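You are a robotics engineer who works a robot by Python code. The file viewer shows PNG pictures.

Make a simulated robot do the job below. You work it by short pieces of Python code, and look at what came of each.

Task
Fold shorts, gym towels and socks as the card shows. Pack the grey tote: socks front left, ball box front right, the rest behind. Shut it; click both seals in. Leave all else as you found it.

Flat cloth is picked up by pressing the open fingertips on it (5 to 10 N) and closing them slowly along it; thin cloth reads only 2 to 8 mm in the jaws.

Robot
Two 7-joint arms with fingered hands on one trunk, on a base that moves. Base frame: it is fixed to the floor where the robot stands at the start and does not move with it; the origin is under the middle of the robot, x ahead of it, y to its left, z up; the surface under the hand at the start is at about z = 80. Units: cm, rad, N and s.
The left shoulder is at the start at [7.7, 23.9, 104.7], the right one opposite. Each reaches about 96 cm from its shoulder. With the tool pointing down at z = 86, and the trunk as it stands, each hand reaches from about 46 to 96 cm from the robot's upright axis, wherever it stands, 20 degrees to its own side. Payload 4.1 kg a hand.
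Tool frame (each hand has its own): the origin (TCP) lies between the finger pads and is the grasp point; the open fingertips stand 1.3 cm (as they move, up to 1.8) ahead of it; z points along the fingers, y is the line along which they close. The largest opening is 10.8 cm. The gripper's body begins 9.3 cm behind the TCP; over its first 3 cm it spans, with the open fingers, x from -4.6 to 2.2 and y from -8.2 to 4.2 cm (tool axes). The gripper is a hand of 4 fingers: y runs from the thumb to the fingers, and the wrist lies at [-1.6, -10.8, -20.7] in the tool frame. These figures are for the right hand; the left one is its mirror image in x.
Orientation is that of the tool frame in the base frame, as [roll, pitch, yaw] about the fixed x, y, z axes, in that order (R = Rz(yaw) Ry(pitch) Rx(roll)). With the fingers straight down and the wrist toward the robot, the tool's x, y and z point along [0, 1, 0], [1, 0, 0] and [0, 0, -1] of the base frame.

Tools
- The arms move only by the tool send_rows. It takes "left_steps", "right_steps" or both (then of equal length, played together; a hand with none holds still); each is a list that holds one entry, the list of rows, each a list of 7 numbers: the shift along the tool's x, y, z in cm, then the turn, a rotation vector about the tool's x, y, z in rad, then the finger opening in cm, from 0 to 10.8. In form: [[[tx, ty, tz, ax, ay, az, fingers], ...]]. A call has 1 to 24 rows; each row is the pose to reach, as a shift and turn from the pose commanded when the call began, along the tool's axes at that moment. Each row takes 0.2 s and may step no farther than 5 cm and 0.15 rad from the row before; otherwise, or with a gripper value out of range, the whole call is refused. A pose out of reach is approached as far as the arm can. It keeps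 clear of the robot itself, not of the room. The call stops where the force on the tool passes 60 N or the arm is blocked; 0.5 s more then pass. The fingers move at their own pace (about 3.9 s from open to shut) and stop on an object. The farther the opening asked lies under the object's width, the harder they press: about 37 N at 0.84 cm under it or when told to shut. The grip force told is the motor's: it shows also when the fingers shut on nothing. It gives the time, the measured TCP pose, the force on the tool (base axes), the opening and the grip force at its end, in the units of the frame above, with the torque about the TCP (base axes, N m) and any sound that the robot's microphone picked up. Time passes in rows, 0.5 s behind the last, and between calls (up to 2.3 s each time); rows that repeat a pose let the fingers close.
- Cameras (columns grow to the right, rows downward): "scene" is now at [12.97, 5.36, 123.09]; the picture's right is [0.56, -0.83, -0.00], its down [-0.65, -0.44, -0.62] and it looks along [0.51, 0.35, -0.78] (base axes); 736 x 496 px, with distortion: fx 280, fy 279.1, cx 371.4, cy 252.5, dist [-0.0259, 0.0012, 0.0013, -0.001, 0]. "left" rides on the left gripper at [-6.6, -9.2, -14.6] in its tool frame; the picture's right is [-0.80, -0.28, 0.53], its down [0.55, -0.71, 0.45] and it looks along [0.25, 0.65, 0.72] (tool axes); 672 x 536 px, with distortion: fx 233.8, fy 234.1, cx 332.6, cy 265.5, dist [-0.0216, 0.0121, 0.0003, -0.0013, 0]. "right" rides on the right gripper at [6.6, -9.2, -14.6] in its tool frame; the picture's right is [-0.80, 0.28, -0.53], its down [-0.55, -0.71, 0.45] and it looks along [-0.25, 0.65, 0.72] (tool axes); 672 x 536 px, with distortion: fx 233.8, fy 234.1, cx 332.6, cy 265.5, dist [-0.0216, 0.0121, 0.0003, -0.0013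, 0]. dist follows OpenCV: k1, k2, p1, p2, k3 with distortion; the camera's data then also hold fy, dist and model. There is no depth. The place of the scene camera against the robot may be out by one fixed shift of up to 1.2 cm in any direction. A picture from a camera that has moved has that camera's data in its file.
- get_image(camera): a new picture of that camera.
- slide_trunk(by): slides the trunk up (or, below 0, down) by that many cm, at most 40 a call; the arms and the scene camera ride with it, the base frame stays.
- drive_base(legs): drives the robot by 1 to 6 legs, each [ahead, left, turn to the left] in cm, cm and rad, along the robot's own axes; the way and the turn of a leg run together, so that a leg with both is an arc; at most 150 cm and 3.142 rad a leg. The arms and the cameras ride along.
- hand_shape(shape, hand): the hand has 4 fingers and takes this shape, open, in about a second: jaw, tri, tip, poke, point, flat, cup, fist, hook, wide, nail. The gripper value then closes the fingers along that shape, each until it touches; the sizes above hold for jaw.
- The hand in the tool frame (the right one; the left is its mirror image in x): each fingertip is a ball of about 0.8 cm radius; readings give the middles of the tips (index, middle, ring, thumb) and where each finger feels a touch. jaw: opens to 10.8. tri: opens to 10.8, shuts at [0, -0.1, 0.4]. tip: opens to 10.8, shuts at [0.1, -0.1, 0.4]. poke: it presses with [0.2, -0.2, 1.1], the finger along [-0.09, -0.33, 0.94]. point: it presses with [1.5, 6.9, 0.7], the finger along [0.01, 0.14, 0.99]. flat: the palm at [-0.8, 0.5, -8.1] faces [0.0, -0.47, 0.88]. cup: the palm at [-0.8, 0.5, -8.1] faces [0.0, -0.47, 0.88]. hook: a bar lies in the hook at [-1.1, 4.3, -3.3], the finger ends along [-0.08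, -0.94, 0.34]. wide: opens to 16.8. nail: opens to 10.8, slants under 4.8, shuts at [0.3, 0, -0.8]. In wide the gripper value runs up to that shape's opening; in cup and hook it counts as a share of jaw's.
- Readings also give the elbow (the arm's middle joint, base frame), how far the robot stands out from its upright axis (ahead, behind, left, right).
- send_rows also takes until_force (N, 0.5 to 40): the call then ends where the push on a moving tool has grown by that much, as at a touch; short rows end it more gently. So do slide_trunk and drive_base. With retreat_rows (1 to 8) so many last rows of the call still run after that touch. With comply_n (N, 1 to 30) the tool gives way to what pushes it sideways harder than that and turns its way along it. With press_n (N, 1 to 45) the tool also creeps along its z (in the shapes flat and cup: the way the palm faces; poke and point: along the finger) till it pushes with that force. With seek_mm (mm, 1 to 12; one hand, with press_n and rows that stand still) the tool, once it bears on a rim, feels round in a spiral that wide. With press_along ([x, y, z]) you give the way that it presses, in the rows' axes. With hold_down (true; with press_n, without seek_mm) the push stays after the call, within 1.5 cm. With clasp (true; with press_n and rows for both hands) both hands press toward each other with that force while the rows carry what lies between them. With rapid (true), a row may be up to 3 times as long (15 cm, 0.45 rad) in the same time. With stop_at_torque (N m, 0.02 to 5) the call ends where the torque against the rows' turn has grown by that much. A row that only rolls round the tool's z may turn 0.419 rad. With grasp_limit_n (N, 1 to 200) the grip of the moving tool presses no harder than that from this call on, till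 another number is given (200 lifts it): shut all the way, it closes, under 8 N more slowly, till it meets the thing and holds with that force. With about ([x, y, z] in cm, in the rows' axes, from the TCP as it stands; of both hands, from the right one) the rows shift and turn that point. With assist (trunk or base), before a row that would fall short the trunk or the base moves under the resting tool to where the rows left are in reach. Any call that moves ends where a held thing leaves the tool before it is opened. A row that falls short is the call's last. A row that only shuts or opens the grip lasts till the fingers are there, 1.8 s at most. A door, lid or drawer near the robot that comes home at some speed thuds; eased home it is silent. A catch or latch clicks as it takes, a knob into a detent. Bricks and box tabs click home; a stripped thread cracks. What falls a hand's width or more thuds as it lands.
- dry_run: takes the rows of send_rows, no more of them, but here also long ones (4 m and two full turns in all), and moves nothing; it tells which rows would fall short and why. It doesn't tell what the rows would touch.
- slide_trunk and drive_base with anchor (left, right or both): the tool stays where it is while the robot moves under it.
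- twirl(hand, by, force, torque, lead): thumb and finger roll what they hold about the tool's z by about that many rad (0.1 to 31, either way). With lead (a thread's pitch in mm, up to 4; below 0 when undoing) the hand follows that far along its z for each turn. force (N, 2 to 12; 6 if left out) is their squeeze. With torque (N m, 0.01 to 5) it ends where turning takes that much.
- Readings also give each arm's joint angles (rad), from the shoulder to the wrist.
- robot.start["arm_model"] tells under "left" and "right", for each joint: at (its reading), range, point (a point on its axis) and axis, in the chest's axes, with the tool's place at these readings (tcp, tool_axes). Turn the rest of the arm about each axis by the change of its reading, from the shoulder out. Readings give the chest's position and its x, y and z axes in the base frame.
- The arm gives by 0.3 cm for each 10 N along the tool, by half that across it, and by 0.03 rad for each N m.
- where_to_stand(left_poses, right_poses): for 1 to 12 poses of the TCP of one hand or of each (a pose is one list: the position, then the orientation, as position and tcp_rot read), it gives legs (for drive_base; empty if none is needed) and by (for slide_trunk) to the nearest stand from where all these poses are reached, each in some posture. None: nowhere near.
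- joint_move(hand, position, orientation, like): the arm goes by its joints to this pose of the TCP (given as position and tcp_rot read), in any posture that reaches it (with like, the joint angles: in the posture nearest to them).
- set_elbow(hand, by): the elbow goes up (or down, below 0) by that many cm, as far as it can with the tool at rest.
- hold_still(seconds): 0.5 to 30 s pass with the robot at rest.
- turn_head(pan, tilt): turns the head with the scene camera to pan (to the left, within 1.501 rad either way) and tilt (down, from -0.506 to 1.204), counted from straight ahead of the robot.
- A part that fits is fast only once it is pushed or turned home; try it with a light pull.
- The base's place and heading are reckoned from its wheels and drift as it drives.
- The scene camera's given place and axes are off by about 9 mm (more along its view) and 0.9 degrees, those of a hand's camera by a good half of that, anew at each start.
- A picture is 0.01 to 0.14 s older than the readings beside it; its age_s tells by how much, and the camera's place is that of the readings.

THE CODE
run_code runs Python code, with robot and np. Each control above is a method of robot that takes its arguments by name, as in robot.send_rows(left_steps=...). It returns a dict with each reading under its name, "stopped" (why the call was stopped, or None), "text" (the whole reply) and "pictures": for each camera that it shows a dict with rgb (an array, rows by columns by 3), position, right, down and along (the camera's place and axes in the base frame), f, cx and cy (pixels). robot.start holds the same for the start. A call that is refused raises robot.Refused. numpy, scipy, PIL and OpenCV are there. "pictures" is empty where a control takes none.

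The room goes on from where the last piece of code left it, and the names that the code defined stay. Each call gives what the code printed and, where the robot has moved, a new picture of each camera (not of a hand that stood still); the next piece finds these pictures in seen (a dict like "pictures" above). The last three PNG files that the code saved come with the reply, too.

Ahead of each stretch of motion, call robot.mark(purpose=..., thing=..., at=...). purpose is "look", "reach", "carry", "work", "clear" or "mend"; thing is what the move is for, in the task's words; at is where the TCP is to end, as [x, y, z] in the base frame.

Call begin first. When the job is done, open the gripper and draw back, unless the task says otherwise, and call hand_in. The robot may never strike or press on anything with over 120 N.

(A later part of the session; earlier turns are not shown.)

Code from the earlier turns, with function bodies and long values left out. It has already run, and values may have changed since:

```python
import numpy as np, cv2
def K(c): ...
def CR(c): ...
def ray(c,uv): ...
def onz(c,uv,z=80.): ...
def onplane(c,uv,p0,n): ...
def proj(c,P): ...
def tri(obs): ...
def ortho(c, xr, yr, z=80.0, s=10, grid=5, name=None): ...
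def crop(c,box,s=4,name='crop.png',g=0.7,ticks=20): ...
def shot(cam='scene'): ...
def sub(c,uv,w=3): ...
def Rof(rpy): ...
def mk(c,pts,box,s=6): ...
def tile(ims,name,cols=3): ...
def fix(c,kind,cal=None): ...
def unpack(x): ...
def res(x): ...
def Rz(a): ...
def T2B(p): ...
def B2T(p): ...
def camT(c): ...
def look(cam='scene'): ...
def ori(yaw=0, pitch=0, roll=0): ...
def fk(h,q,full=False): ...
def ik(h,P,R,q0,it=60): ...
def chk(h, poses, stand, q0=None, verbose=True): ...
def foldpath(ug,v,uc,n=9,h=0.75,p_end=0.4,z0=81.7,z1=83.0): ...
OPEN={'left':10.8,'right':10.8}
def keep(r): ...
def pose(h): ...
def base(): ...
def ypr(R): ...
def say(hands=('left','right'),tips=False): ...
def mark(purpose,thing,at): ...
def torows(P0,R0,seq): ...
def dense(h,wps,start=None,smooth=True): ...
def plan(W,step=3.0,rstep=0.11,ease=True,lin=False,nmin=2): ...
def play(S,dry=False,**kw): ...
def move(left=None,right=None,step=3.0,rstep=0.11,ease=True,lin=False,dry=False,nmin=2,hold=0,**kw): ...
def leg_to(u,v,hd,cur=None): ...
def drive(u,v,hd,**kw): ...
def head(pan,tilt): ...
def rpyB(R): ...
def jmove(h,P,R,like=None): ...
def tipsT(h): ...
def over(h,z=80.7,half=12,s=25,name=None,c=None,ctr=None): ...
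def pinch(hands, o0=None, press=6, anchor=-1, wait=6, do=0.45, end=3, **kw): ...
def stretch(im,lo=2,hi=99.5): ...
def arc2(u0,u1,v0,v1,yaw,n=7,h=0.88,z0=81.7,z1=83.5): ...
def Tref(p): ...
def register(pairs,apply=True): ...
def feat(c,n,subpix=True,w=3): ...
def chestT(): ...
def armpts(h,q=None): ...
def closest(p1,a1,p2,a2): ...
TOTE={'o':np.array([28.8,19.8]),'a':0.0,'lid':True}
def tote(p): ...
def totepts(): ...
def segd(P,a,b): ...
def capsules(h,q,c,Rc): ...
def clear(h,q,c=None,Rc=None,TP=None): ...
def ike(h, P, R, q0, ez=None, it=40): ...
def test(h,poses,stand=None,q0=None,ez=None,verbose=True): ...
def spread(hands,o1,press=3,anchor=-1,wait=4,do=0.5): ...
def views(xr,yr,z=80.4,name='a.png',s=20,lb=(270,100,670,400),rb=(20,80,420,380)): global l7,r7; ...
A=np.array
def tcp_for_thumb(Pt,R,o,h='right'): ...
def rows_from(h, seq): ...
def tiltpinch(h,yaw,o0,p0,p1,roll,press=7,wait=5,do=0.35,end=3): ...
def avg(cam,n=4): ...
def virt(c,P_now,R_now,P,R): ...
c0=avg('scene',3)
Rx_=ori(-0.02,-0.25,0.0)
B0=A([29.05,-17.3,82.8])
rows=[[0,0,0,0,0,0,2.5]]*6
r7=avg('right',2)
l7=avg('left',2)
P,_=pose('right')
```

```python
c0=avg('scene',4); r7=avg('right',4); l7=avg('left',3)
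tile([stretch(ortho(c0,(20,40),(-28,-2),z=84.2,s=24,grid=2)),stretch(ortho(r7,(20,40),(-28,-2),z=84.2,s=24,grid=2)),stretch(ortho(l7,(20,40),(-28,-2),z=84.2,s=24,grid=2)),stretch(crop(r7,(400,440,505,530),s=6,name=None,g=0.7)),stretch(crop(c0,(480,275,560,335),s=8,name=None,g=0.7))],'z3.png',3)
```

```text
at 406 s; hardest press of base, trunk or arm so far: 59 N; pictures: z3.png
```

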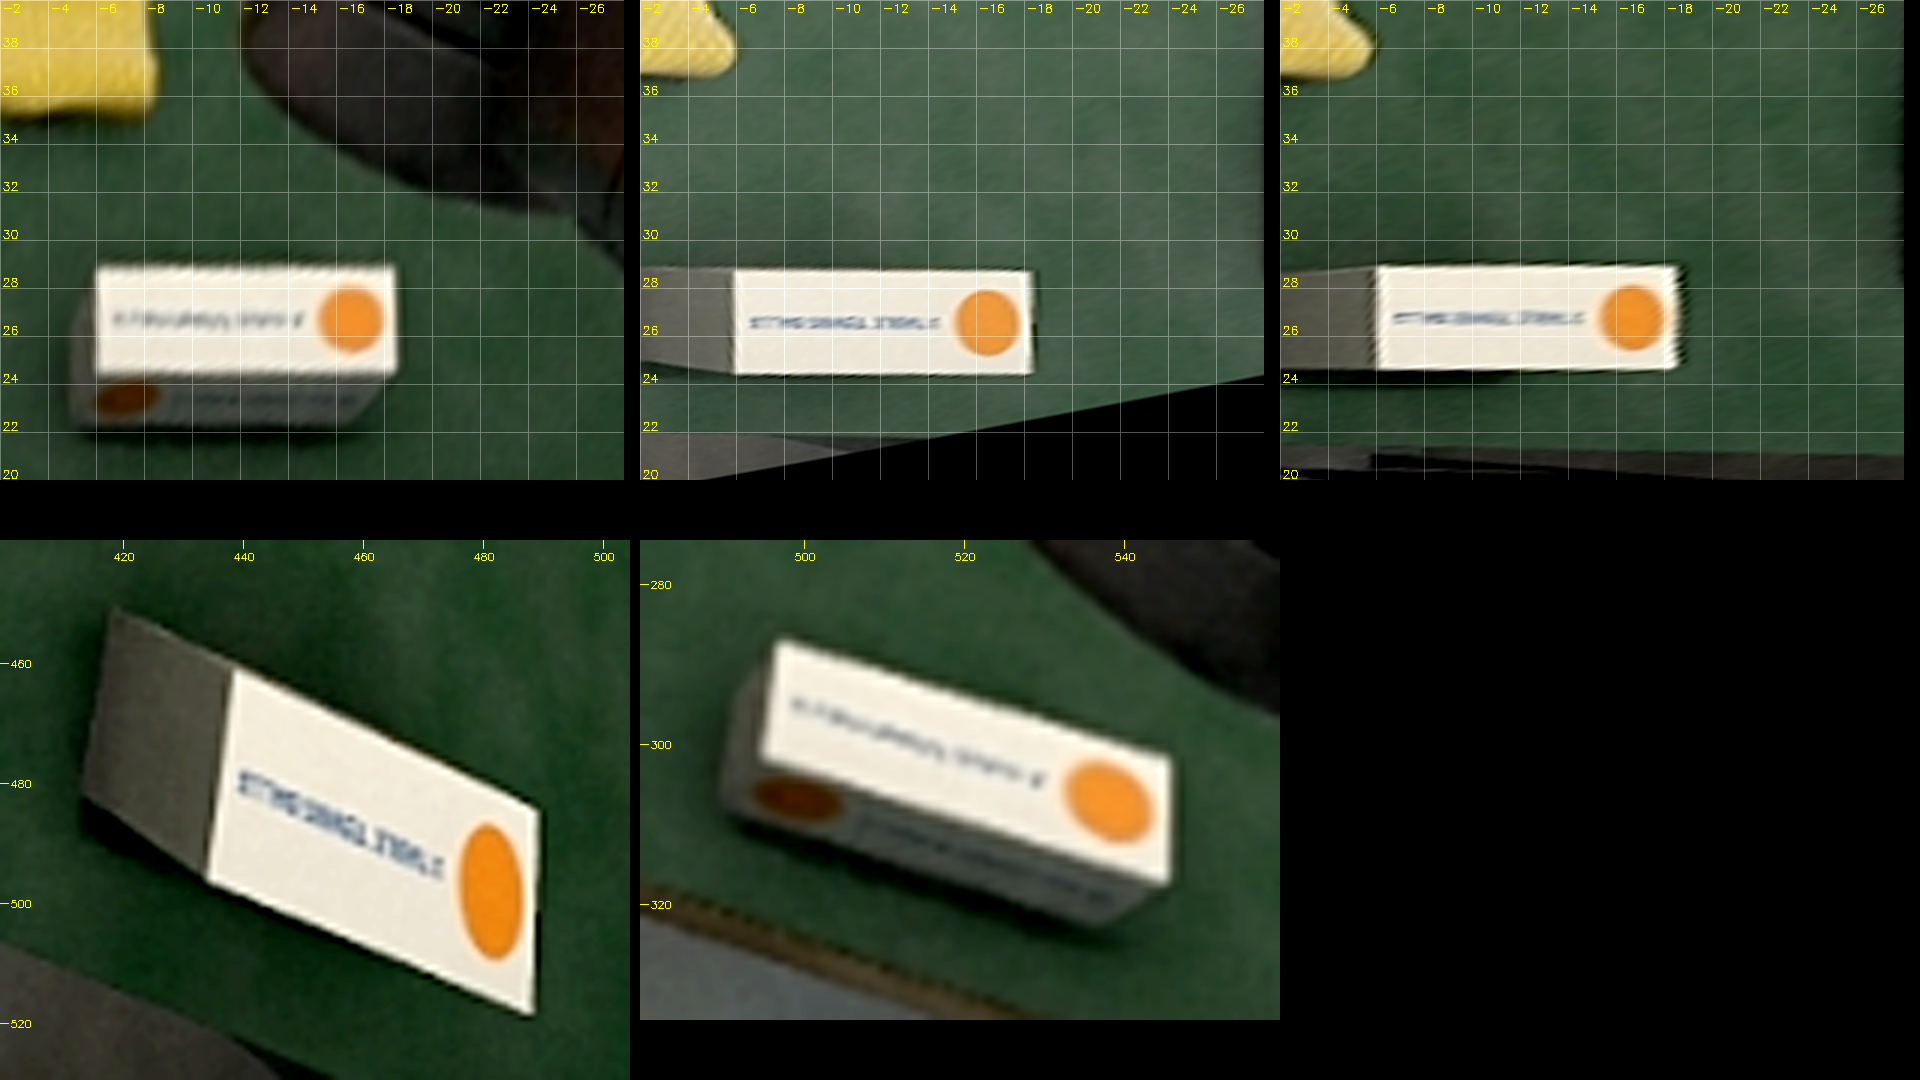

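```python
Rx_=ori(0.0,-0.14,0.0); B0=A([26.7,-11.9,82.6])
test('right',[(A([32,5,100]),ori(0,-0.2)),(B0+[1,2,10],Rx_),(B0,Rx_)])
mark('mend','ball box',B0)
move(right=[(A([33,8,101]),ori(0,-0.2),6.0),(B0+[1.0,2.5,11],Rx_,7.6),(B0+[0,0,4.5],Rx_,7.6)],step=3.5)
say(['right'],tips=True)
r7=avg('right',2)
tile([over('right',84.2,10,40,c=r7)],'z3.png',1)
```

```text
right [ 32.   5. 100.] err 0.0 margin 0.29 j5 elbow [ 12. -27. 114.] clear palm 16.3 fore 26.0
right [27.7 -9.9 92.6] err 0.0 margin 0.34 j3 elbow [  1. -40. 114.] clear palm 16.2 fore 27.0
right [ 26.7 -11.9  82.6] err 0.0 margin 0.55 j3 elbow [ -3. -39. 111.] clear palm 6.2 fore 17.0
t 409.4 stopped None base [-26.74   9.62   0.1  134.92]
  right [ 26.64 -11.97  86.96] ypr [ 0.   -0.14  0.01] open 7.83 grip 0.2 F [1.4 0.5 1.2] q [ 0.34  0.96 -0.98  2.09  0.3  -1.24  1.29] elb [ -2. -41. 113.]
    tips [[0.78, 4.46, 0.44], [-0.87, 4.58, 0.45], [-2.74, 4.58, 0.08], [-0.47, -4.63, 0.28]]
  >> right joints allow a turn about the tool's z of: [1.571, -1.047]
  >> hardest press of base, trunk or arm so far: 59 N
  >> stops so far: 2
at 409 s; hardest press of base, trunk or arm so far: 59 N; pictures: scene, right, z3.png
```

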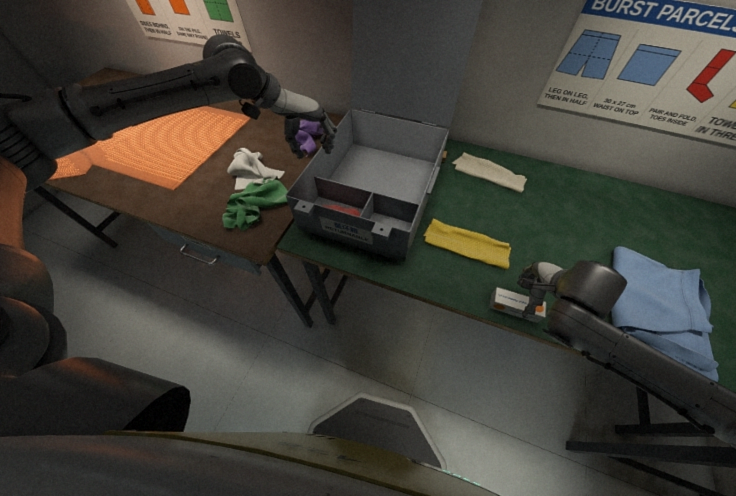

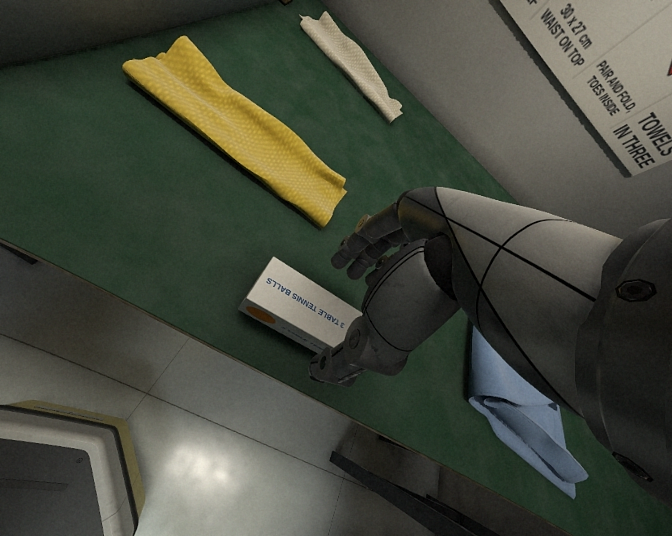

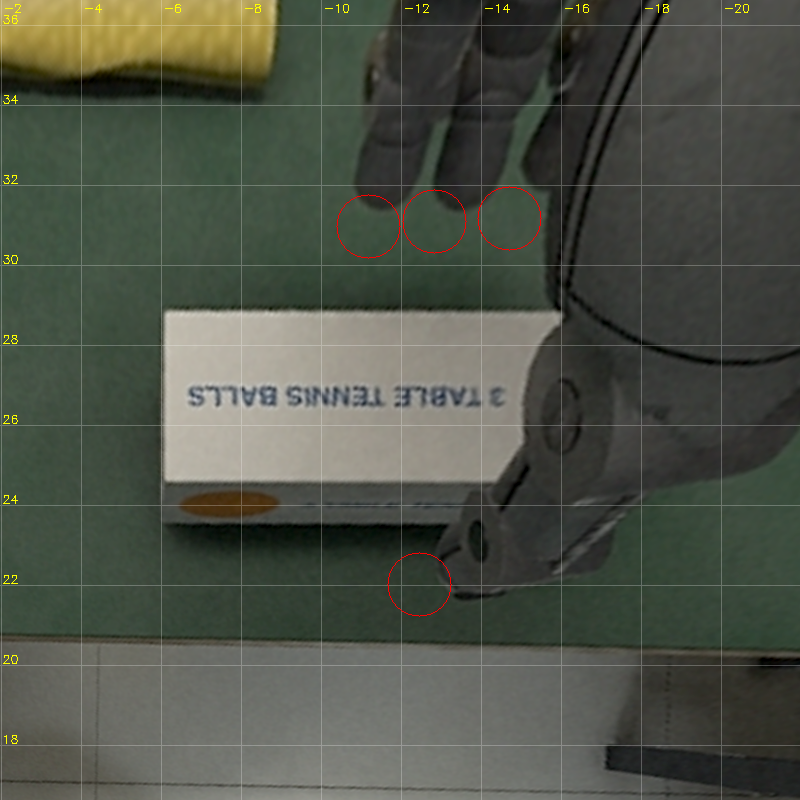

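```python
B0=A([26.9,-11.9,82.5])
res=move(right=[(B0,Rx_,7.6)],step=0.6,until_force=5)
say(['right'],tips=True)
P,_=pose('right')
if P[2]<82.8:
    rows=[[0,0,0,0,0,0,float(x)] for x in np.arange(7.1,3.0,-0.5)]+[[0,0,0,0,0,0,3.0]]*2
    keep(robot.send_rows(right_steps=[rows],grasp_limit_n=6)); OPEN['right']=3.0
    say(['right'],tips=True)
r7=avg('right',2)
tile([over('right',84.2,10,40,c=r7)],'z3.png',1)
```

```text
t 411.8 stopped None base [-26.74   9.62   0.1  134.92]
  right [ 26.98 -11.82  82.54] ypr [ 0.   -0.13 -0.  ] open 7.83 grip 0.0 F [ 1.4 -0.3  0.3] q [ 0.31  0.89 -1.    1.97  0.22 -1.16  1.28] elb [ -2. -39. 111.]
    tips [[0.78, 4.46, 0.44], [-0.87, 4.58, 0.45], [-2.74, 4.58, 0.08], [-0.47, -4.63, 0.28]]
  >> right joints allow a turn about the tool's z of: [1.222, -1.047]
  >> hardest press of base, trunk or arm so far: 59 N
  >> stops so far: 2
t 416.3 stopped None base [-26.74   9.62   0.1  134.92]
  right [ 27.   -11.83  82.57] ypr [ 0.   -0.13 -0.  ] open 4.08 grip 5.6 F [ 1.6 -0.3  0.7] q [ 0.31  0.89 -1.    1.97  0.22 -1.17  1.28] elb [ -2. -39. 111.]
    tips [[0.84, 2.75, 0.46], [-1.0, 2.82, 0.36], [-2.79, 2.65, -0.03], [-0.2, -2.79, 0.33]]
  >> left_mean force: [-1.08, -0.84, 0.62]
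  >> right_mean force: [1.43, -0.09, 0.38]
  >> right_touch: [[0.92, 2.2, 0.49], [-1.02, 2.24, 0.53], [-2.7, 2.13, 0.13], [-0.27, -2.1, 0.26]]
  >> right joints allow a turn about the tool's z of: [1.222, -1.047]
  >> hardest press of base, trunk or arm so far: 59 N
  >> stops so far: 2
at 416 s; hardest press of base, trunk or arm so far: 59 N; pictures: scene, right, z3.png
```

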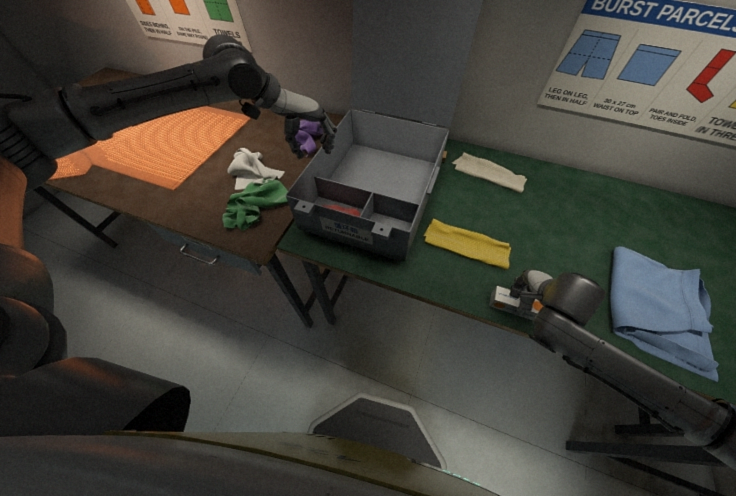

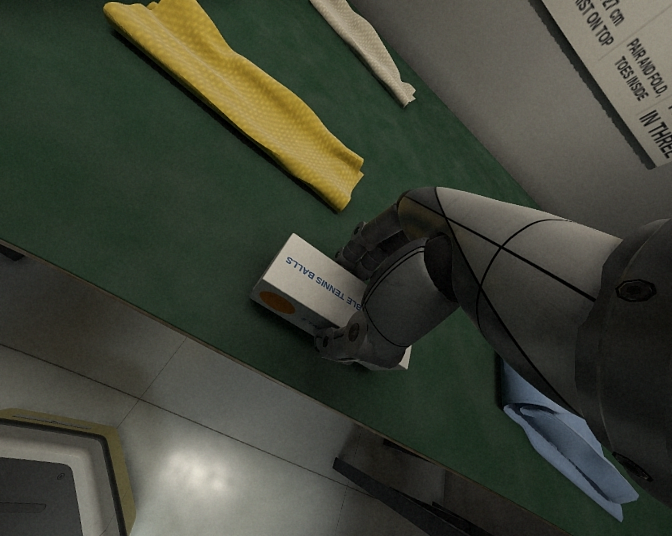

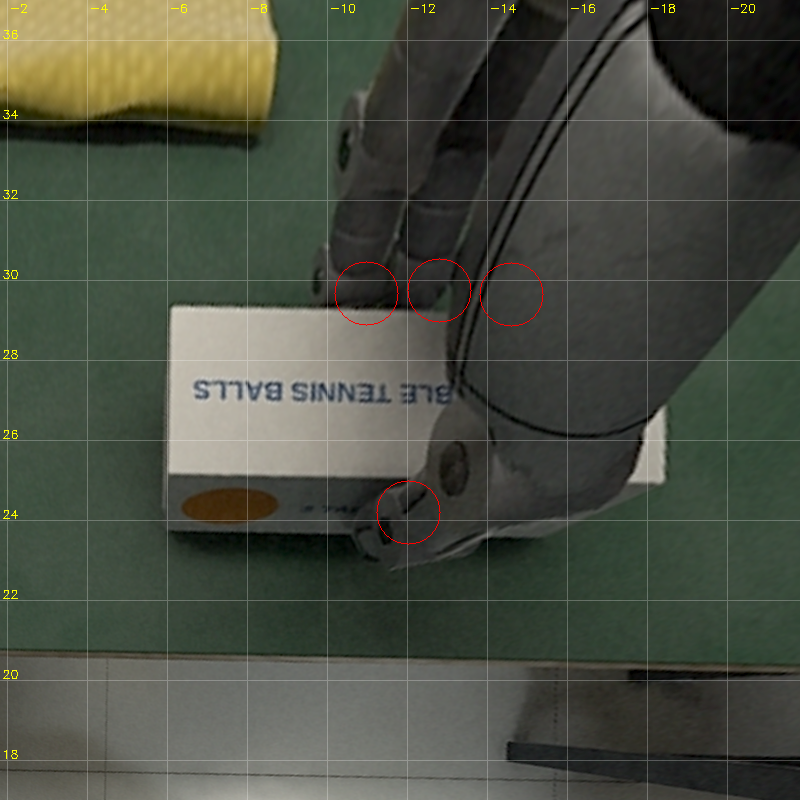

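```python
TOTE['o']=np.array([30.2,19.25]); TOTE['a']=-0.008
mark('carry','ball box',(37,27.25,83.4))
Rx2=ori(-0.008,-0.2,0.0)
move(right=[(B0+[0.3,0.3,6],Rx_,3.0),(A([31,-3,98]),Rx_,3.0),(A([35.5,15,102]),Rx2,3.0),(A([37.0,27.25,99.5]),Rx2,3.0)],step=2.8)
say(['right'],tips=True)
r7=avg('right',2); l7=avg('left',2)
P,_=pose('right')
tile([stretch(ortho(r7,(24,50),(14,40),z=94.9,s=24,grid=2)),stretch(ortho(r7,(24,50),(14,40),z=P[2]+1.65,s=24,grid=2)),stretch(ortho(l7,(24,50),(14,40),z=P[2]+1.65,s=24,grid=2))],'z3.png',3)
```

```text
t 421.0 stopped None base [-26.74   9.61   0.1  134.91]
  right [37.16 27.26 99.4 ] ypr [-0.01 -0.2   0.  ] open 4.11 grip 5.9 F [0.7 1.1 1. ] q [ 1.07  0.14 -1.1   1.42  0.57 -1.61  1.42] elb [ 17.  -6. 118.]
    tips [[0.85, 2.71, 0.47], [-1.0, 2.82, 0.36], [-2.78, 2.74, 0.17], [-0.2, -2.79, 0.33]]
  >> right_touch: [[0.91, 2.1, 0.5], [-1.01, 2.16, 0.51], [-2.84, 2.15, 0.06], [-0.25, -2.22, 0.2]]
  >> right joints allow a turn about the tool's z of: [1.047, -2.094]
  >> hardest press of base, trunk or arm so far: 59 N
  >> stops so far: 2
at 421 s; hardest press of base, trunk or arm so far: 59 N; pictures: scene, right, z3.png
```

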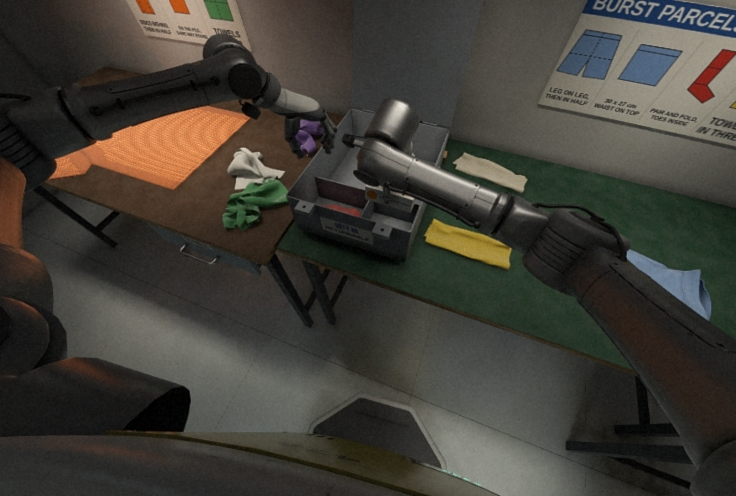

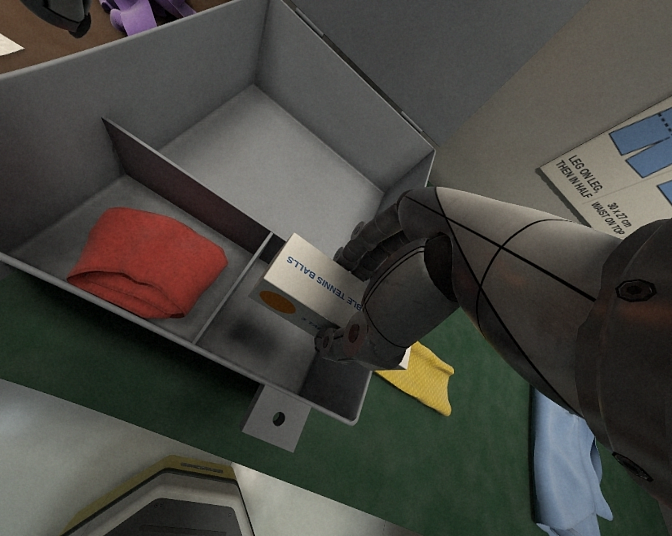

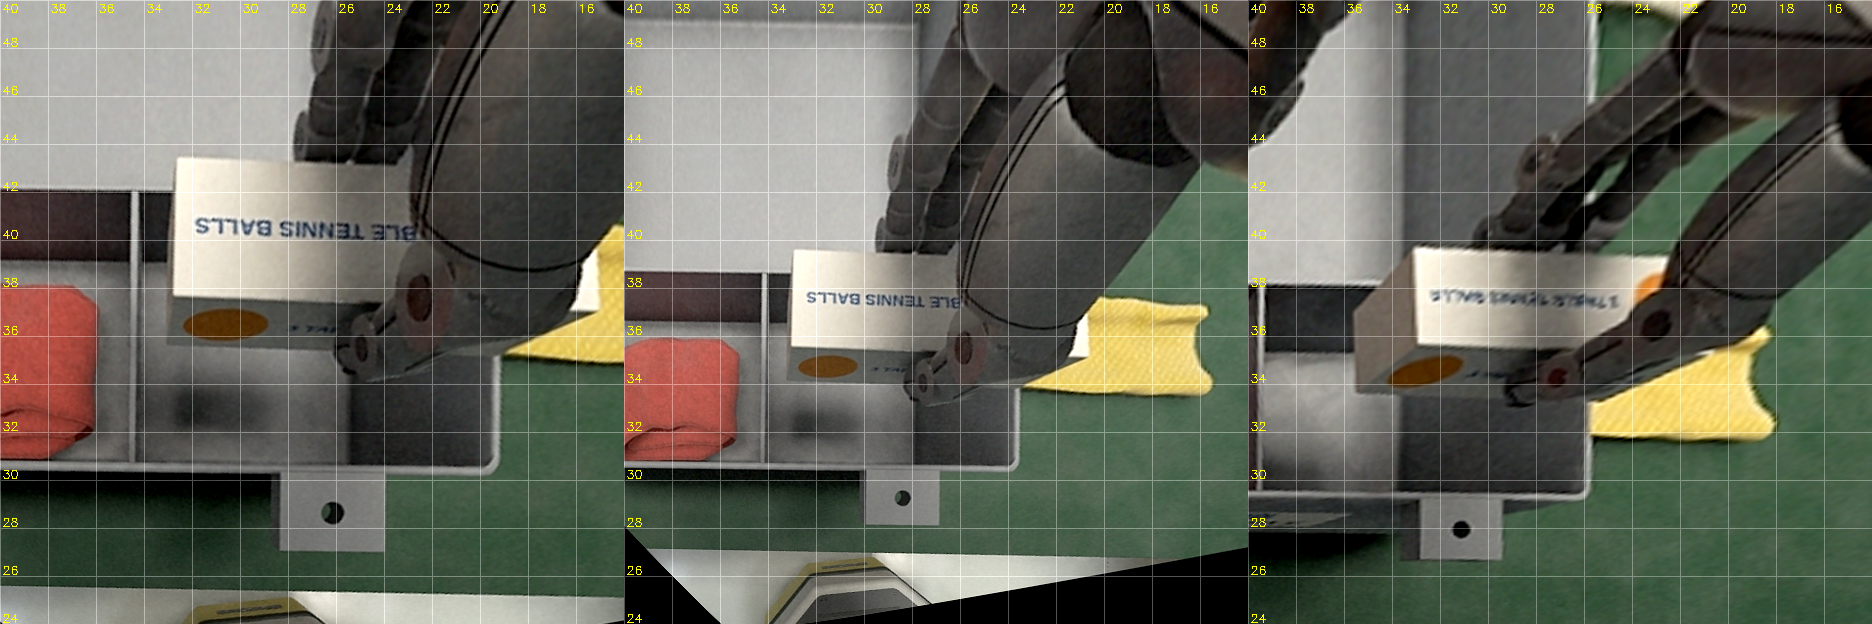

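```python
move(right=[(A([37.0,27.3,93.5]),Rx2,3.0)],step=1.6)
move(right=[(A([37.1,27.3,86]),Rx2,3.0),(A([37.3,27.3,83.3]),ori(-0.008,-0.17,0),3.0)],step=0.6,until_force=5)
say(['right'],tips=True)
r7=avg('right',2); l7=avg('left',2)
tile([stretch(crop(r7,(150,120,450,420),s=3,name=None,g=0.6)),stretch(crop(l7,(350,140,530,320),s=5,name=None,g=0.6))],'z3.png',2)
```

```text
t 427.6 stopped None base [-26.74   9.62   0.1  134.99]
  right [37.32 27.33 83.34] ypr [-0.   -0.17 -0.  ] open 4.06 grip 5.2 F [ 0.8 -0.5  0.7] q [ 0.93  0.03 -1.26  1.05  0.42 -1.25  1.43] elb [ 13.  -3. 112.]
    tips [[0.85, 2.71, 0.47], [-1.0, 2.82, 0.36], [-2.78, 2.74, 0.17], [-0.2, -2.79, 0.33]]
  >> right_touch: [[0.85, 2.22, 0.51], [-1.01, 2.11, 0.45], [-2.74, 2.05, 0.08], [-0.3, -2.2, 0.24]]
  >> right joints allow a turn about the tool's z of: [0.524, -1.396]
  >> hardest press of base, trunk or arm so far: 59 N
  >> stops so far: 2
at 428 s; hardest press of base, trunk or arm so far: 59 N; pictures: scene, right, z3.png
```

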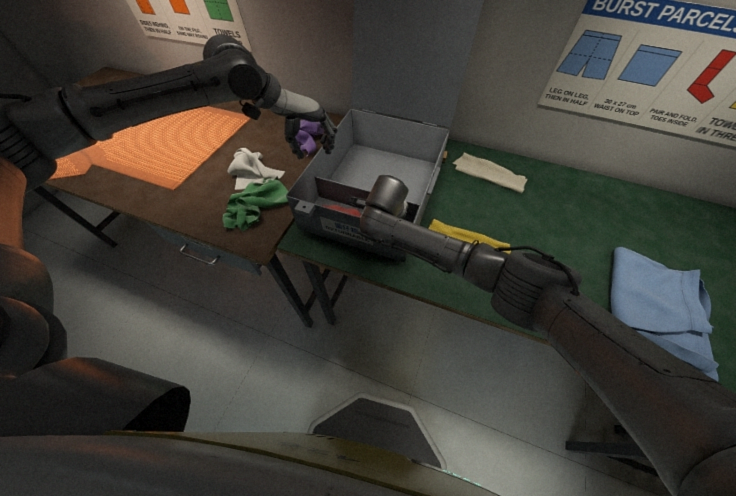

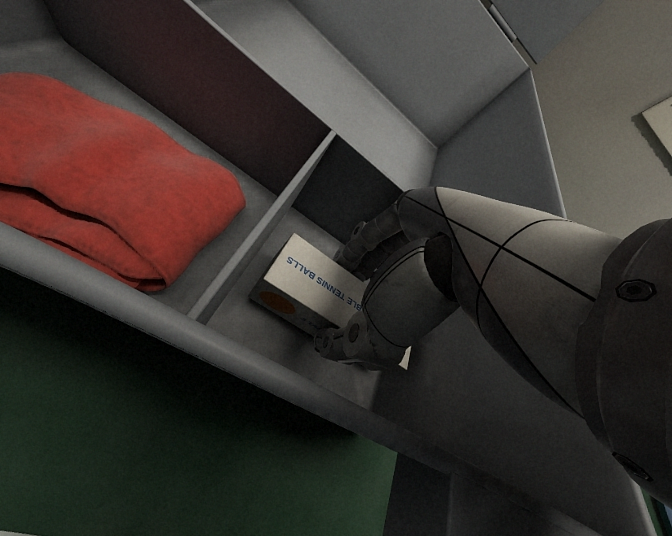

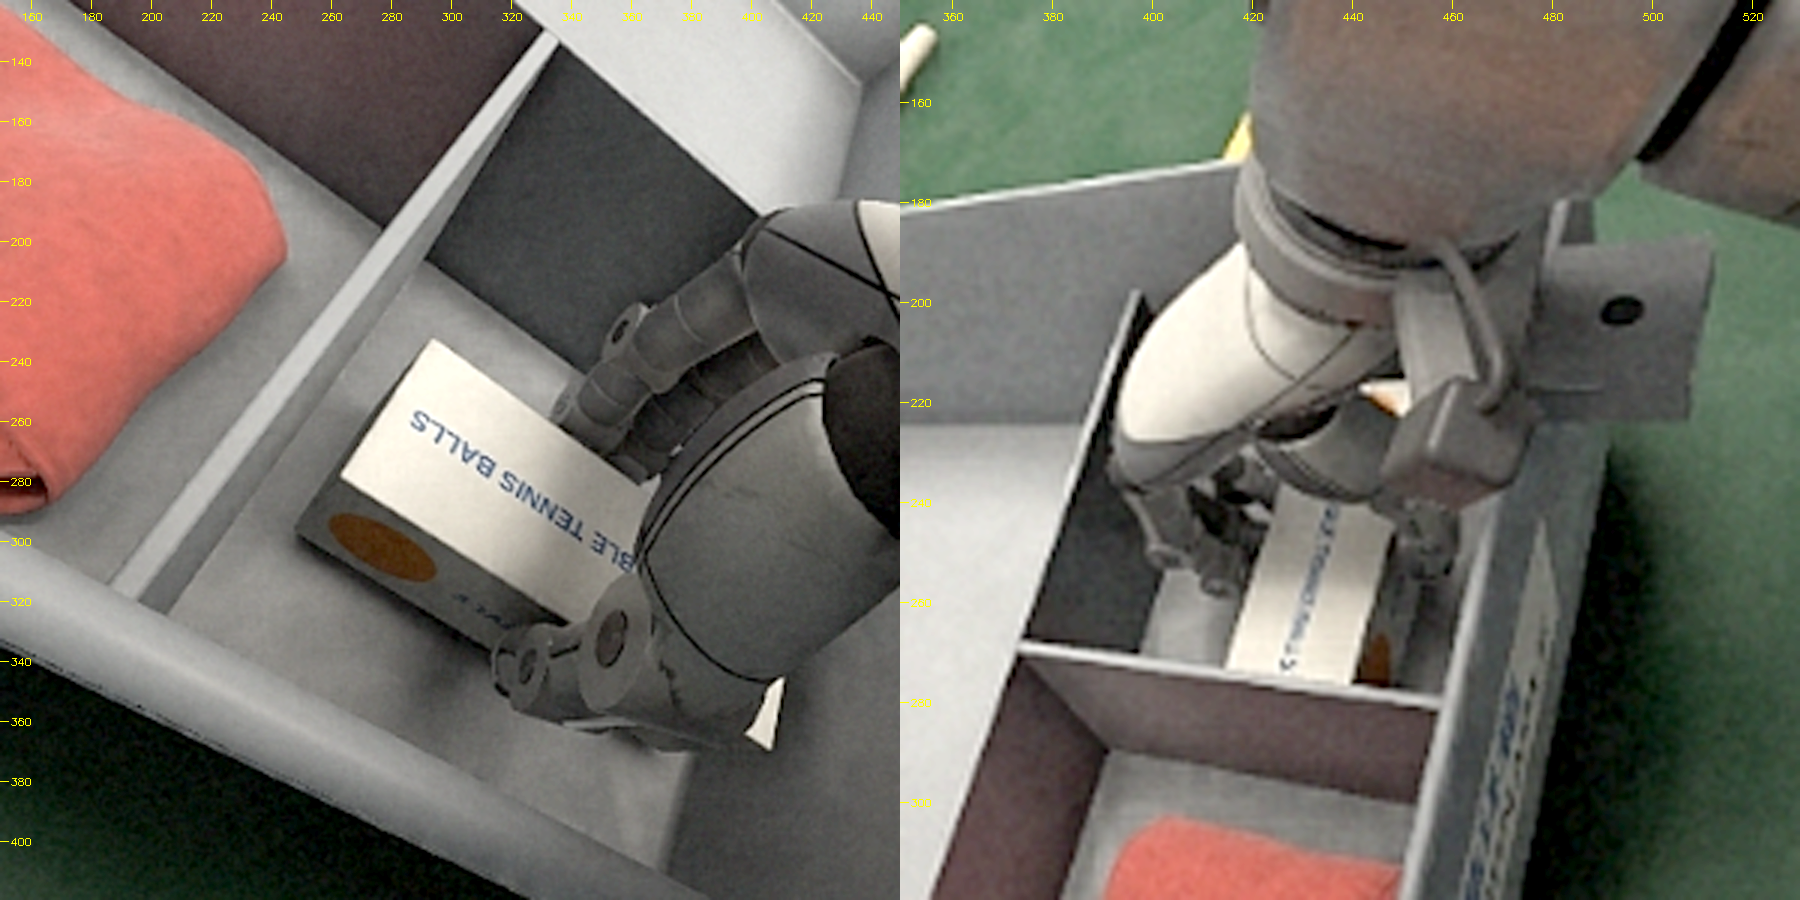

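```python
Rx3=ori(-0.008,-0.17,0)
move(right=[(A([37.1,27.3,83.0]),Rx3,3.0)],step=0.3,until_force=5)
mark('clear','ball box',(38,24,102))
move(right=[(A([37.0,27.3,83.05]),Rx3,5.5)],step=0.1,hold=2)
move(right=[(A([37.0,27.3,88]),ori(-0.008,-0.19,0),5.5)],step=1.0,until_force=6)
move(right=[(A([37.5,27.0,97]),ori(-0.008,-0.15,0),5.5),(A([40,22,102]),ori(-0.15,-0.05,0),5.0)],step=2.8,grasp_limit_n=200)
say(['right'])
r7=avg('right',2); c0=avg('scene',3)
tile([stretch(ortho(r7,(24,50),(14,56),z=84,s=20,grid=2)),stretch(ortho(c0,(20,64),(-66,-30),z=81.5,s=20,grid=2))],'z3.png',2)
```

```text
t 435.1 stopped None base [-26.74   9.62   0.1  134.93]
  right [ 39.99  21.93 101.96] ypr [-0.15 -0.06 -0.  ] open 4.97 grip 0.1 F [0.9 0.6 0.3] q [ 1.04  0.24 -1.09  1.54  0.44 -1.7   1.52] elb [ 18. -10. 117.]
  >> right joints allow a turn about the tool's z of: [1.396, -2.443]
  >> hardest press of base, trunk or arm so far: 59 N
  >> stops so far: 2
at 435 s; hardest press of base, trunk or arm so far: 59 N; pictures: scene, right, z3.png
```

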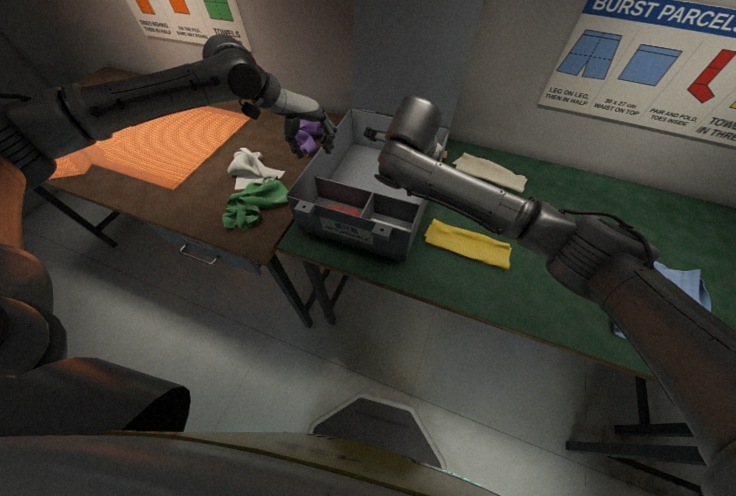

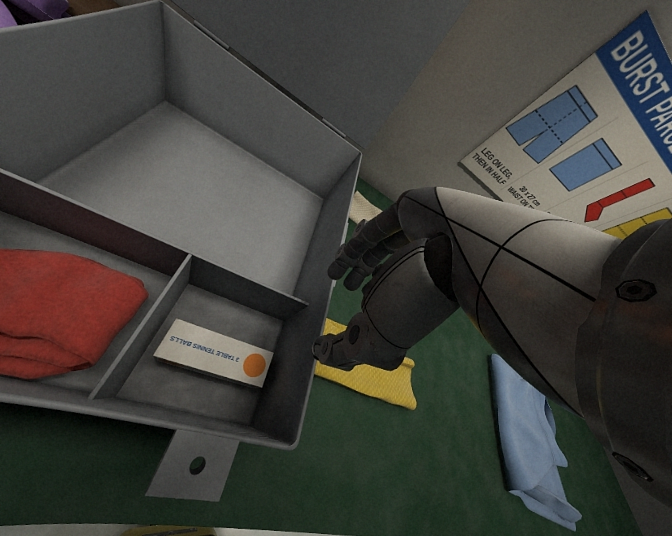

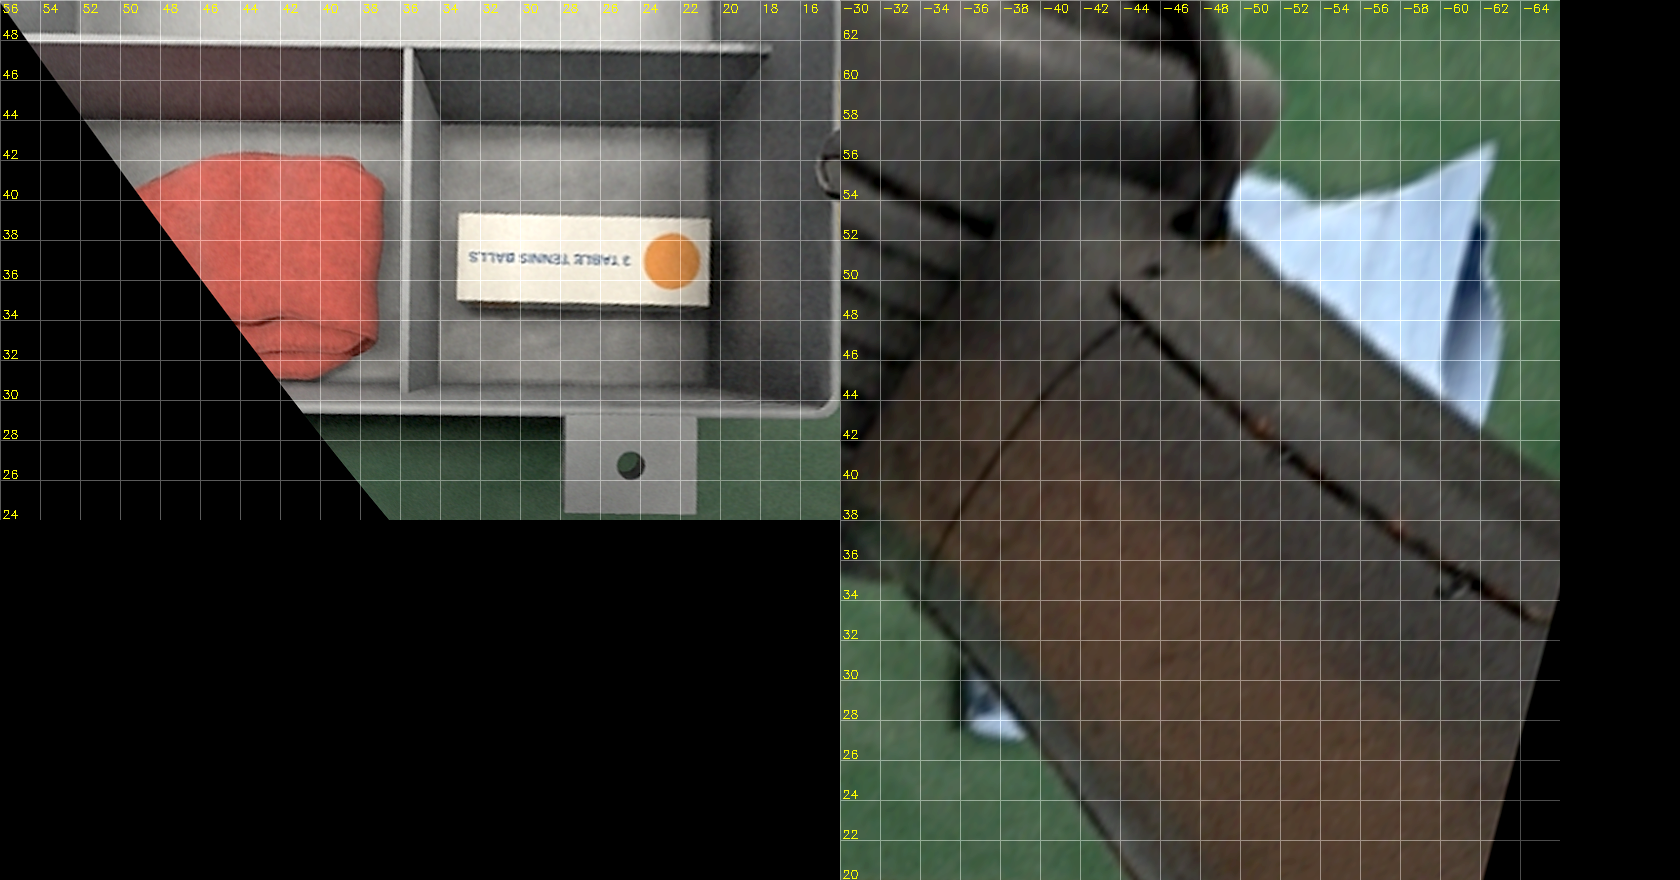

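```python
def both(posesL,posesR,stand=None):
    test('left',posesL,stand=stand); test('right',posesR,stand=stand)
yw=-1.64
pl=[(A([53.5,-38.5,90]),ori(yw,0.2)),(A([53.5,-38.5,81.8]),ori(yw,0.45)),(A([52.5,-50,100]),ori(yw,0.25)),(A([52,-50,109]),ori(-1.5,0.2))]
pr=[(A([33.5,-37,90]),ori(yw,0.2)),(A([33.5,-37,81.8]),ori(yw,0.45)),(A([32.5,-48.5,100]),ori(yw,0.25)),(A([32,-48,109]),ori(-1.5,0.2))]
for stand in [(-3,12,-0.95,135),(-3,18,-1.05,135),(-8,10,-0.9,135)]:
    print(stand); both(pl,pr,stand)
```

```text
(-3, 12, -0.95, 135)
left [ 53.5 -38.5  90. ] err 0.0 margin 1.09 j3 elbow [ 52.   9. 116.] clear palm 13.8 fore 16.9
left [ 53.5 -38.5  81.8] err 0.0 margin 1.03 j1 elbow [ 49.  10. 112.] clear palm 5.2 fore 10.9
left [ 52.5 -50.  100. ] err 0.0 margin 0.95 j1 elbow [ 50.  -1. 120.] clear palm 23.8 fore 26.5
left [ 52. -50. 109.] err 0.0 margin 1.00 j1 elbow [ 51.  -1. 124.] clear elbow 26.0 fore 27.9
right [ 33.5 -37.   90. ] err 0.0 margin 0.13 j5 elbow [  0. -30. 109.] clear palm 13.8 fore 19.1
right [ 33.5 -37.   81.8] err 0.0 margin 0.26 j5 elbow [  2. -25. 107.] clear palm 5.2 fore 6.4
right [ 32.5 -48.5 100. ] err 0.0 margin 0.15 j5 elbow [ -2. -37. 115.] clear palm 23.8 fore 27.9
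right [ 32. -48. 109.] err 0.0 margin 0.08 j5 elbow [ -3. -40. 119.] clear elbow 30.7 fore 32.6
(-3, 18, -1.05, 135)
left [ 53.5 -38.5  90. ] err 0.0 margin 1.11 j1 elbow [ 52.   9. 116.] clear palm 13.8 fore 17.7
left [ 53.5 -38.5  81.8] err 0.0 margin 1.03 j1 elbow [ 49.   9. 113.] clear palm 5.2 fore 10.9
left [ 52.5 -50.  100. ] err 0.0 margin 0.95 j1 elbow [ 48.  -1. 122.] clear palm 23.8 fore 28.1
left [ 52. -50. 109.] err 0.0 margin 1.02 j1 elbow [ 50.  -1. 126.] clear elbow 26.9 fore 28.8
right [ 33.5 -37.   90. ] err 0.0 margin 0.31 j5 elbow [ -1. -24. 111.] clear palm 13.8 fore 19.0
right [ 33.5 -37.   81.8] err 0.0 margin 0.30 j1 elbow [  2. -18. 109.] clear palm 5.2 fore 6.3
right [ 32.5 -48.5 100. ] err 0.0 margin 0.36 j5 elbow [ -2. -30. 117.] clear palm 23.8 fore 27.8
right [ 32. -48. 109.] err 0.0 margin 0.28 j5 elbow [ -4. -33. 121.] clear palm 32.8 fore 34.9
(-8, 10, -0.9, 135)
left [ 53.5 -38.5  90. ] err 0.0 margin 1.10 j1 elbow [ 48.   8. 117.] clear palm 13.8 fore 18.9
left [ 53.5 -38.5  81.8] err 0.0 margin 0.90 j1 elbow [ 42.   8. 109.] clear palm 5.2 fore 11.4
left [ 52.5 -50.  100. ] err 0.0 margin 0.92 j1 elbow [ 45.  -2. 121.] clear palm 23.8 fore 28.1
left [ 52. -50. 109.] err 0.0 margin 1.01 j1 elbow [ 47.  -1. 126.] clear elbow 29.3 fore 31.2
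right [ 33.5 -37.   90. ] err 0.0 margin 0.15 j5 elbow [  0. -30. 110.] clear palm 13.8 fore 19.2
right [ 33.5 -37.   81.8] err 0.0 margin 0.28 j1 elbow [  2. -24. 108.] clear palm 5.2 fore 6.5
right [ 32.5 -48.5 100. ] err 0.0 margin 0.15 j5 elbow [ -2. -37. 116.] clear palm 23.8 fore 27.9
right [ 32. -48. 109.] err 0.0 margin 0.07 j5 elbow [ -3. -40. 119.] clear elbow 31.0 fore 32.9
at 435 s; hardest press of base, trunk or arm so far: 59 N; pictures: none, as the robot has not moved
```

```python
for stand in [(-4,21,-1.2,135)]:
    print(stand); both(pl,pr,stand)
def pair(u,z,p,vl=47,vr=27): return (A([u,vl,z]),ori(0,p)),(A([u,vr,z]),ori(0,p))
for ch,seq in [(147,[(55,122,0.2),(68,122,0.2),(69,119,0.2)]),(135,[(69,107,0.2),(60,94,0.25),(52,86,0.2),(51,84,0.15)])]:
    for u0 in (-10,-15):
        print(ch,u0)
        both([pair(*s)[0] for s in seq],[pair(*s)[1] for s in seq],(u0,37,0,ch))
```

```text
(-4, 21, -1.2, 135)
left [ 53.5 -38.5  90. ] err 0.0 margin 1.20 j3 elbow [ 52.   9. 117.] clear palm 13.8 fore 18.9
left [ 53.5 -38.5  81.8] err 0.0 margin 1.03 j3 elbow [ 49.   9. 113.] clear palm 5.2 fore 10.5
left [ 52.5 -50.  100. ] err 0.0 margin 1.02 j3 elbow [ 49.  -1. 123.] clear palm 23.8 fore 29.3
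left [ 52. -50. 109.] err 0.0 margin 1.20 j3 elbow [ 51.  -1. 127.] clear elbow 26.5 fore 28.4
right [ 33.5 -37.   90. ] err 0.0 margin 0.25 j1 elbow [ -0. -17. 114.] clear palm 13.8 fore 18.9
right [ 33.5 -37.   81.8] err 7.0 margin 0.01 j2 elbow [  4. -11. 114.] clear palm 5.0 fore 6.6
right [ 32.5 -48.5 100. ] err 0.0 margin 0.42 j1 elbow [ -0. -25. 125.] clear palm 23.8 fore 28.0
right [ 32. -48. 109.] err 0.0 margin 0.59 j5 elbow [ -4. -29. 131.] clear palm 32.8 fore 37.7
147 -10
left [ 55.  47. 122.] err 0.0 margin 0.44 j3 elbow [ 28.  79. 132.] clear palm 22.4 fore 34.4
left [ 68.  47. 122.] err 0.0 margin 0.74 j5 elbow [ 32.  74. 135.] clear palm 9.4 fore 27.1
left [ 69.  47. 119.] err 0.0 margin 0.80 j5 elbow [ 31.  74. 133.] clear palm 8.1 fore 25.8
right [ 55.  27. 122.] err 0.0 margin 0.44 j3 elbow [ 28.  -5. 131.] clear palm 22.2 fore 34.0
right [ 68.  27. 122.] err 0.0 margin 0.73 j5 elbow [ 32.  -0. 134.] clear palm 9.3 fore 27.0
right [ 69.  27. 119.] err 0.0 margin 0.79 j5 elbow [ 31.   0. 133.] clear palm 7.9 fore 25.6
147 -15
left [ 55.  47. 122.] err 0.0 margin 0.56 j5 elbow [ 24.  78. 133.] clear palm 22.4 fore 34.7
left [ 68.  47. 122.] err 0.0 margin 0.85 j5 elbow [ 28.  71. 136.] clear palm 9.4 fore 27.0
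left [ 69.  47. 119.] err 0.0 margin 0.91 j1 elbow [ 28.  70. 135.] clear palm 8.1 fore 25.7
right [ 55.  27. 122.] err 0.0 margin 0.55 j5 elbow [ 24.  -4. 132.] clear palm 22.2 fore 34.5
right [ 68.  27. 122.] err 0.0 margin 0.84 j5 elbow [ 28.   3. 136.] clear palm 9.3 fore 26.9
right [ 69.  27. 119.] err 0.0 margin 0.90 j1 elbow [ 28.   4. 134.] clear palm 7.9 fore 25.5
135 -10
left [ 69.  47. 107.] err 0.0 margin 0.79 j5 elbow [ 31.  73. 120.] clear palm 6.6 fore 20.7
left [60. 47. 94.] err 0.0 margin 0.85 j5 elbow [ 24.  76. 112.] clear palm 5.2 fore 7.6
left [52. 47. 86.] err 0.0 margin 0.82 j3 elbow [ 19.  77. 108.] clear fore 0.5 fore 0.5
left [51. 47. 84.] err 0.0 margin 0.84 j3 elbow [ 19.  76. 107.] clear fore -0.6 fore -0.6
right [ 69.  27. 107.] err 0.0 margin 0.80 j5 elbow [ 32.   0. 121.] clear palm 6.5 fore 20.9
right [60. 27. 94.] err 0.0 margin 0.84 j5 elbow [ 25.  -2. 112.] clear palm 5.7 fore 7.8
right [52. 27. 86.] err 0.0 margin 0.82 j3 elbow [ 20.  -3. 108.] clear fore 0.5 fore 0.5
right [51. 27. 84.] err 0.0 margin 0.84 j3 elbow [ 19.  -3. 108.] clear fore -0.5 fore -0.5
135 -15
left [ 69.  47. 107.] err 0.0 margin 0.90 j1 elbow [ 28.  70. 122.] clear palm 6.7 fore 21.3
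left [60. 47. 94.] err 0.0 margin 0.91 j1 elbow [ 21.  73. 113.] clear palm 5.2 fore 8.0
left [52. 47. 86.] err 0.0 margin 0.91 j1 elbow [ 16.  75. 108.] clear fore 0.5 fore 0.5
left [51. 47. 84.] err 0.0 margin 0.91 j1 elbow [ 16.  74. 108.] clear fore -0.6 fore -0.6
right [ 69.  27. 107.] err 0.0 margin 0.91 j1 elbow [ 28.   4. 123.] clear palm 6.5 fore 21.5
right [60. 27. 94.] err 0.0 margin 0.93 j1 elbow [ 22.   0. 113.] clear palm 5.7 fore 8.1
right [52. 27. 86.] err 0.0 margin 0.93 j1 elbow [ 17.  -1. 109.] clear fore 0.6 fore 0.6
right [51. 27. 84.] err 0.0 margin 0.92 j1 elbow [ 17.  -1. 109.] clear fore -0.5 fore -0.5
at 435 s; hardest press of base, trunk or arm so far: 59 N; pictures: none, as the robot has not moved
```

```python
mark('reach','shorts',(33.5,-37,82))
drive(-4,16,-1.05)
head(0.1,1.0)
say()
c0=avg('scene',2); r7=avg('right',2); l7=avg('left',2)
tile([stretch(ortho(c,(20,64),(-66,-30),z=81.5,s=18,grid=2)) for c in (c0,l7,r7)],'z3.png',3)
```

```text
t 439.6 stopped None base [ -3.62  15.99  -1.07 134.93]
  left [ 53.86 -27.87 107.97] ypr [-1.97  0.    0.  ] open 4.71 grip 0.1 F [-0.3 -0.4 -0.3] q [ 0.91  1.22 -0.92  1.84  1.52 -0.9  -0.16] elb [ 59.  16. 131.]
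  right [ 32.85 -41.09 101.97] ypr [-1.33 -0.05  0.  ] open 4.97 grip 0.0 F [-0.  -0.9  0.5] q [ 1.04  0.24 -1.09  1.54  0.43 -1.69  1.52] elb [ -5. -33. 117.]
  >> hardest press of base, trunk or arm so far: 59 N
  >> stops so far: 2
at 440 s; hardest press of base, trunk or arm so far: 59 N; pictures: scene, right, left, z3.png
```

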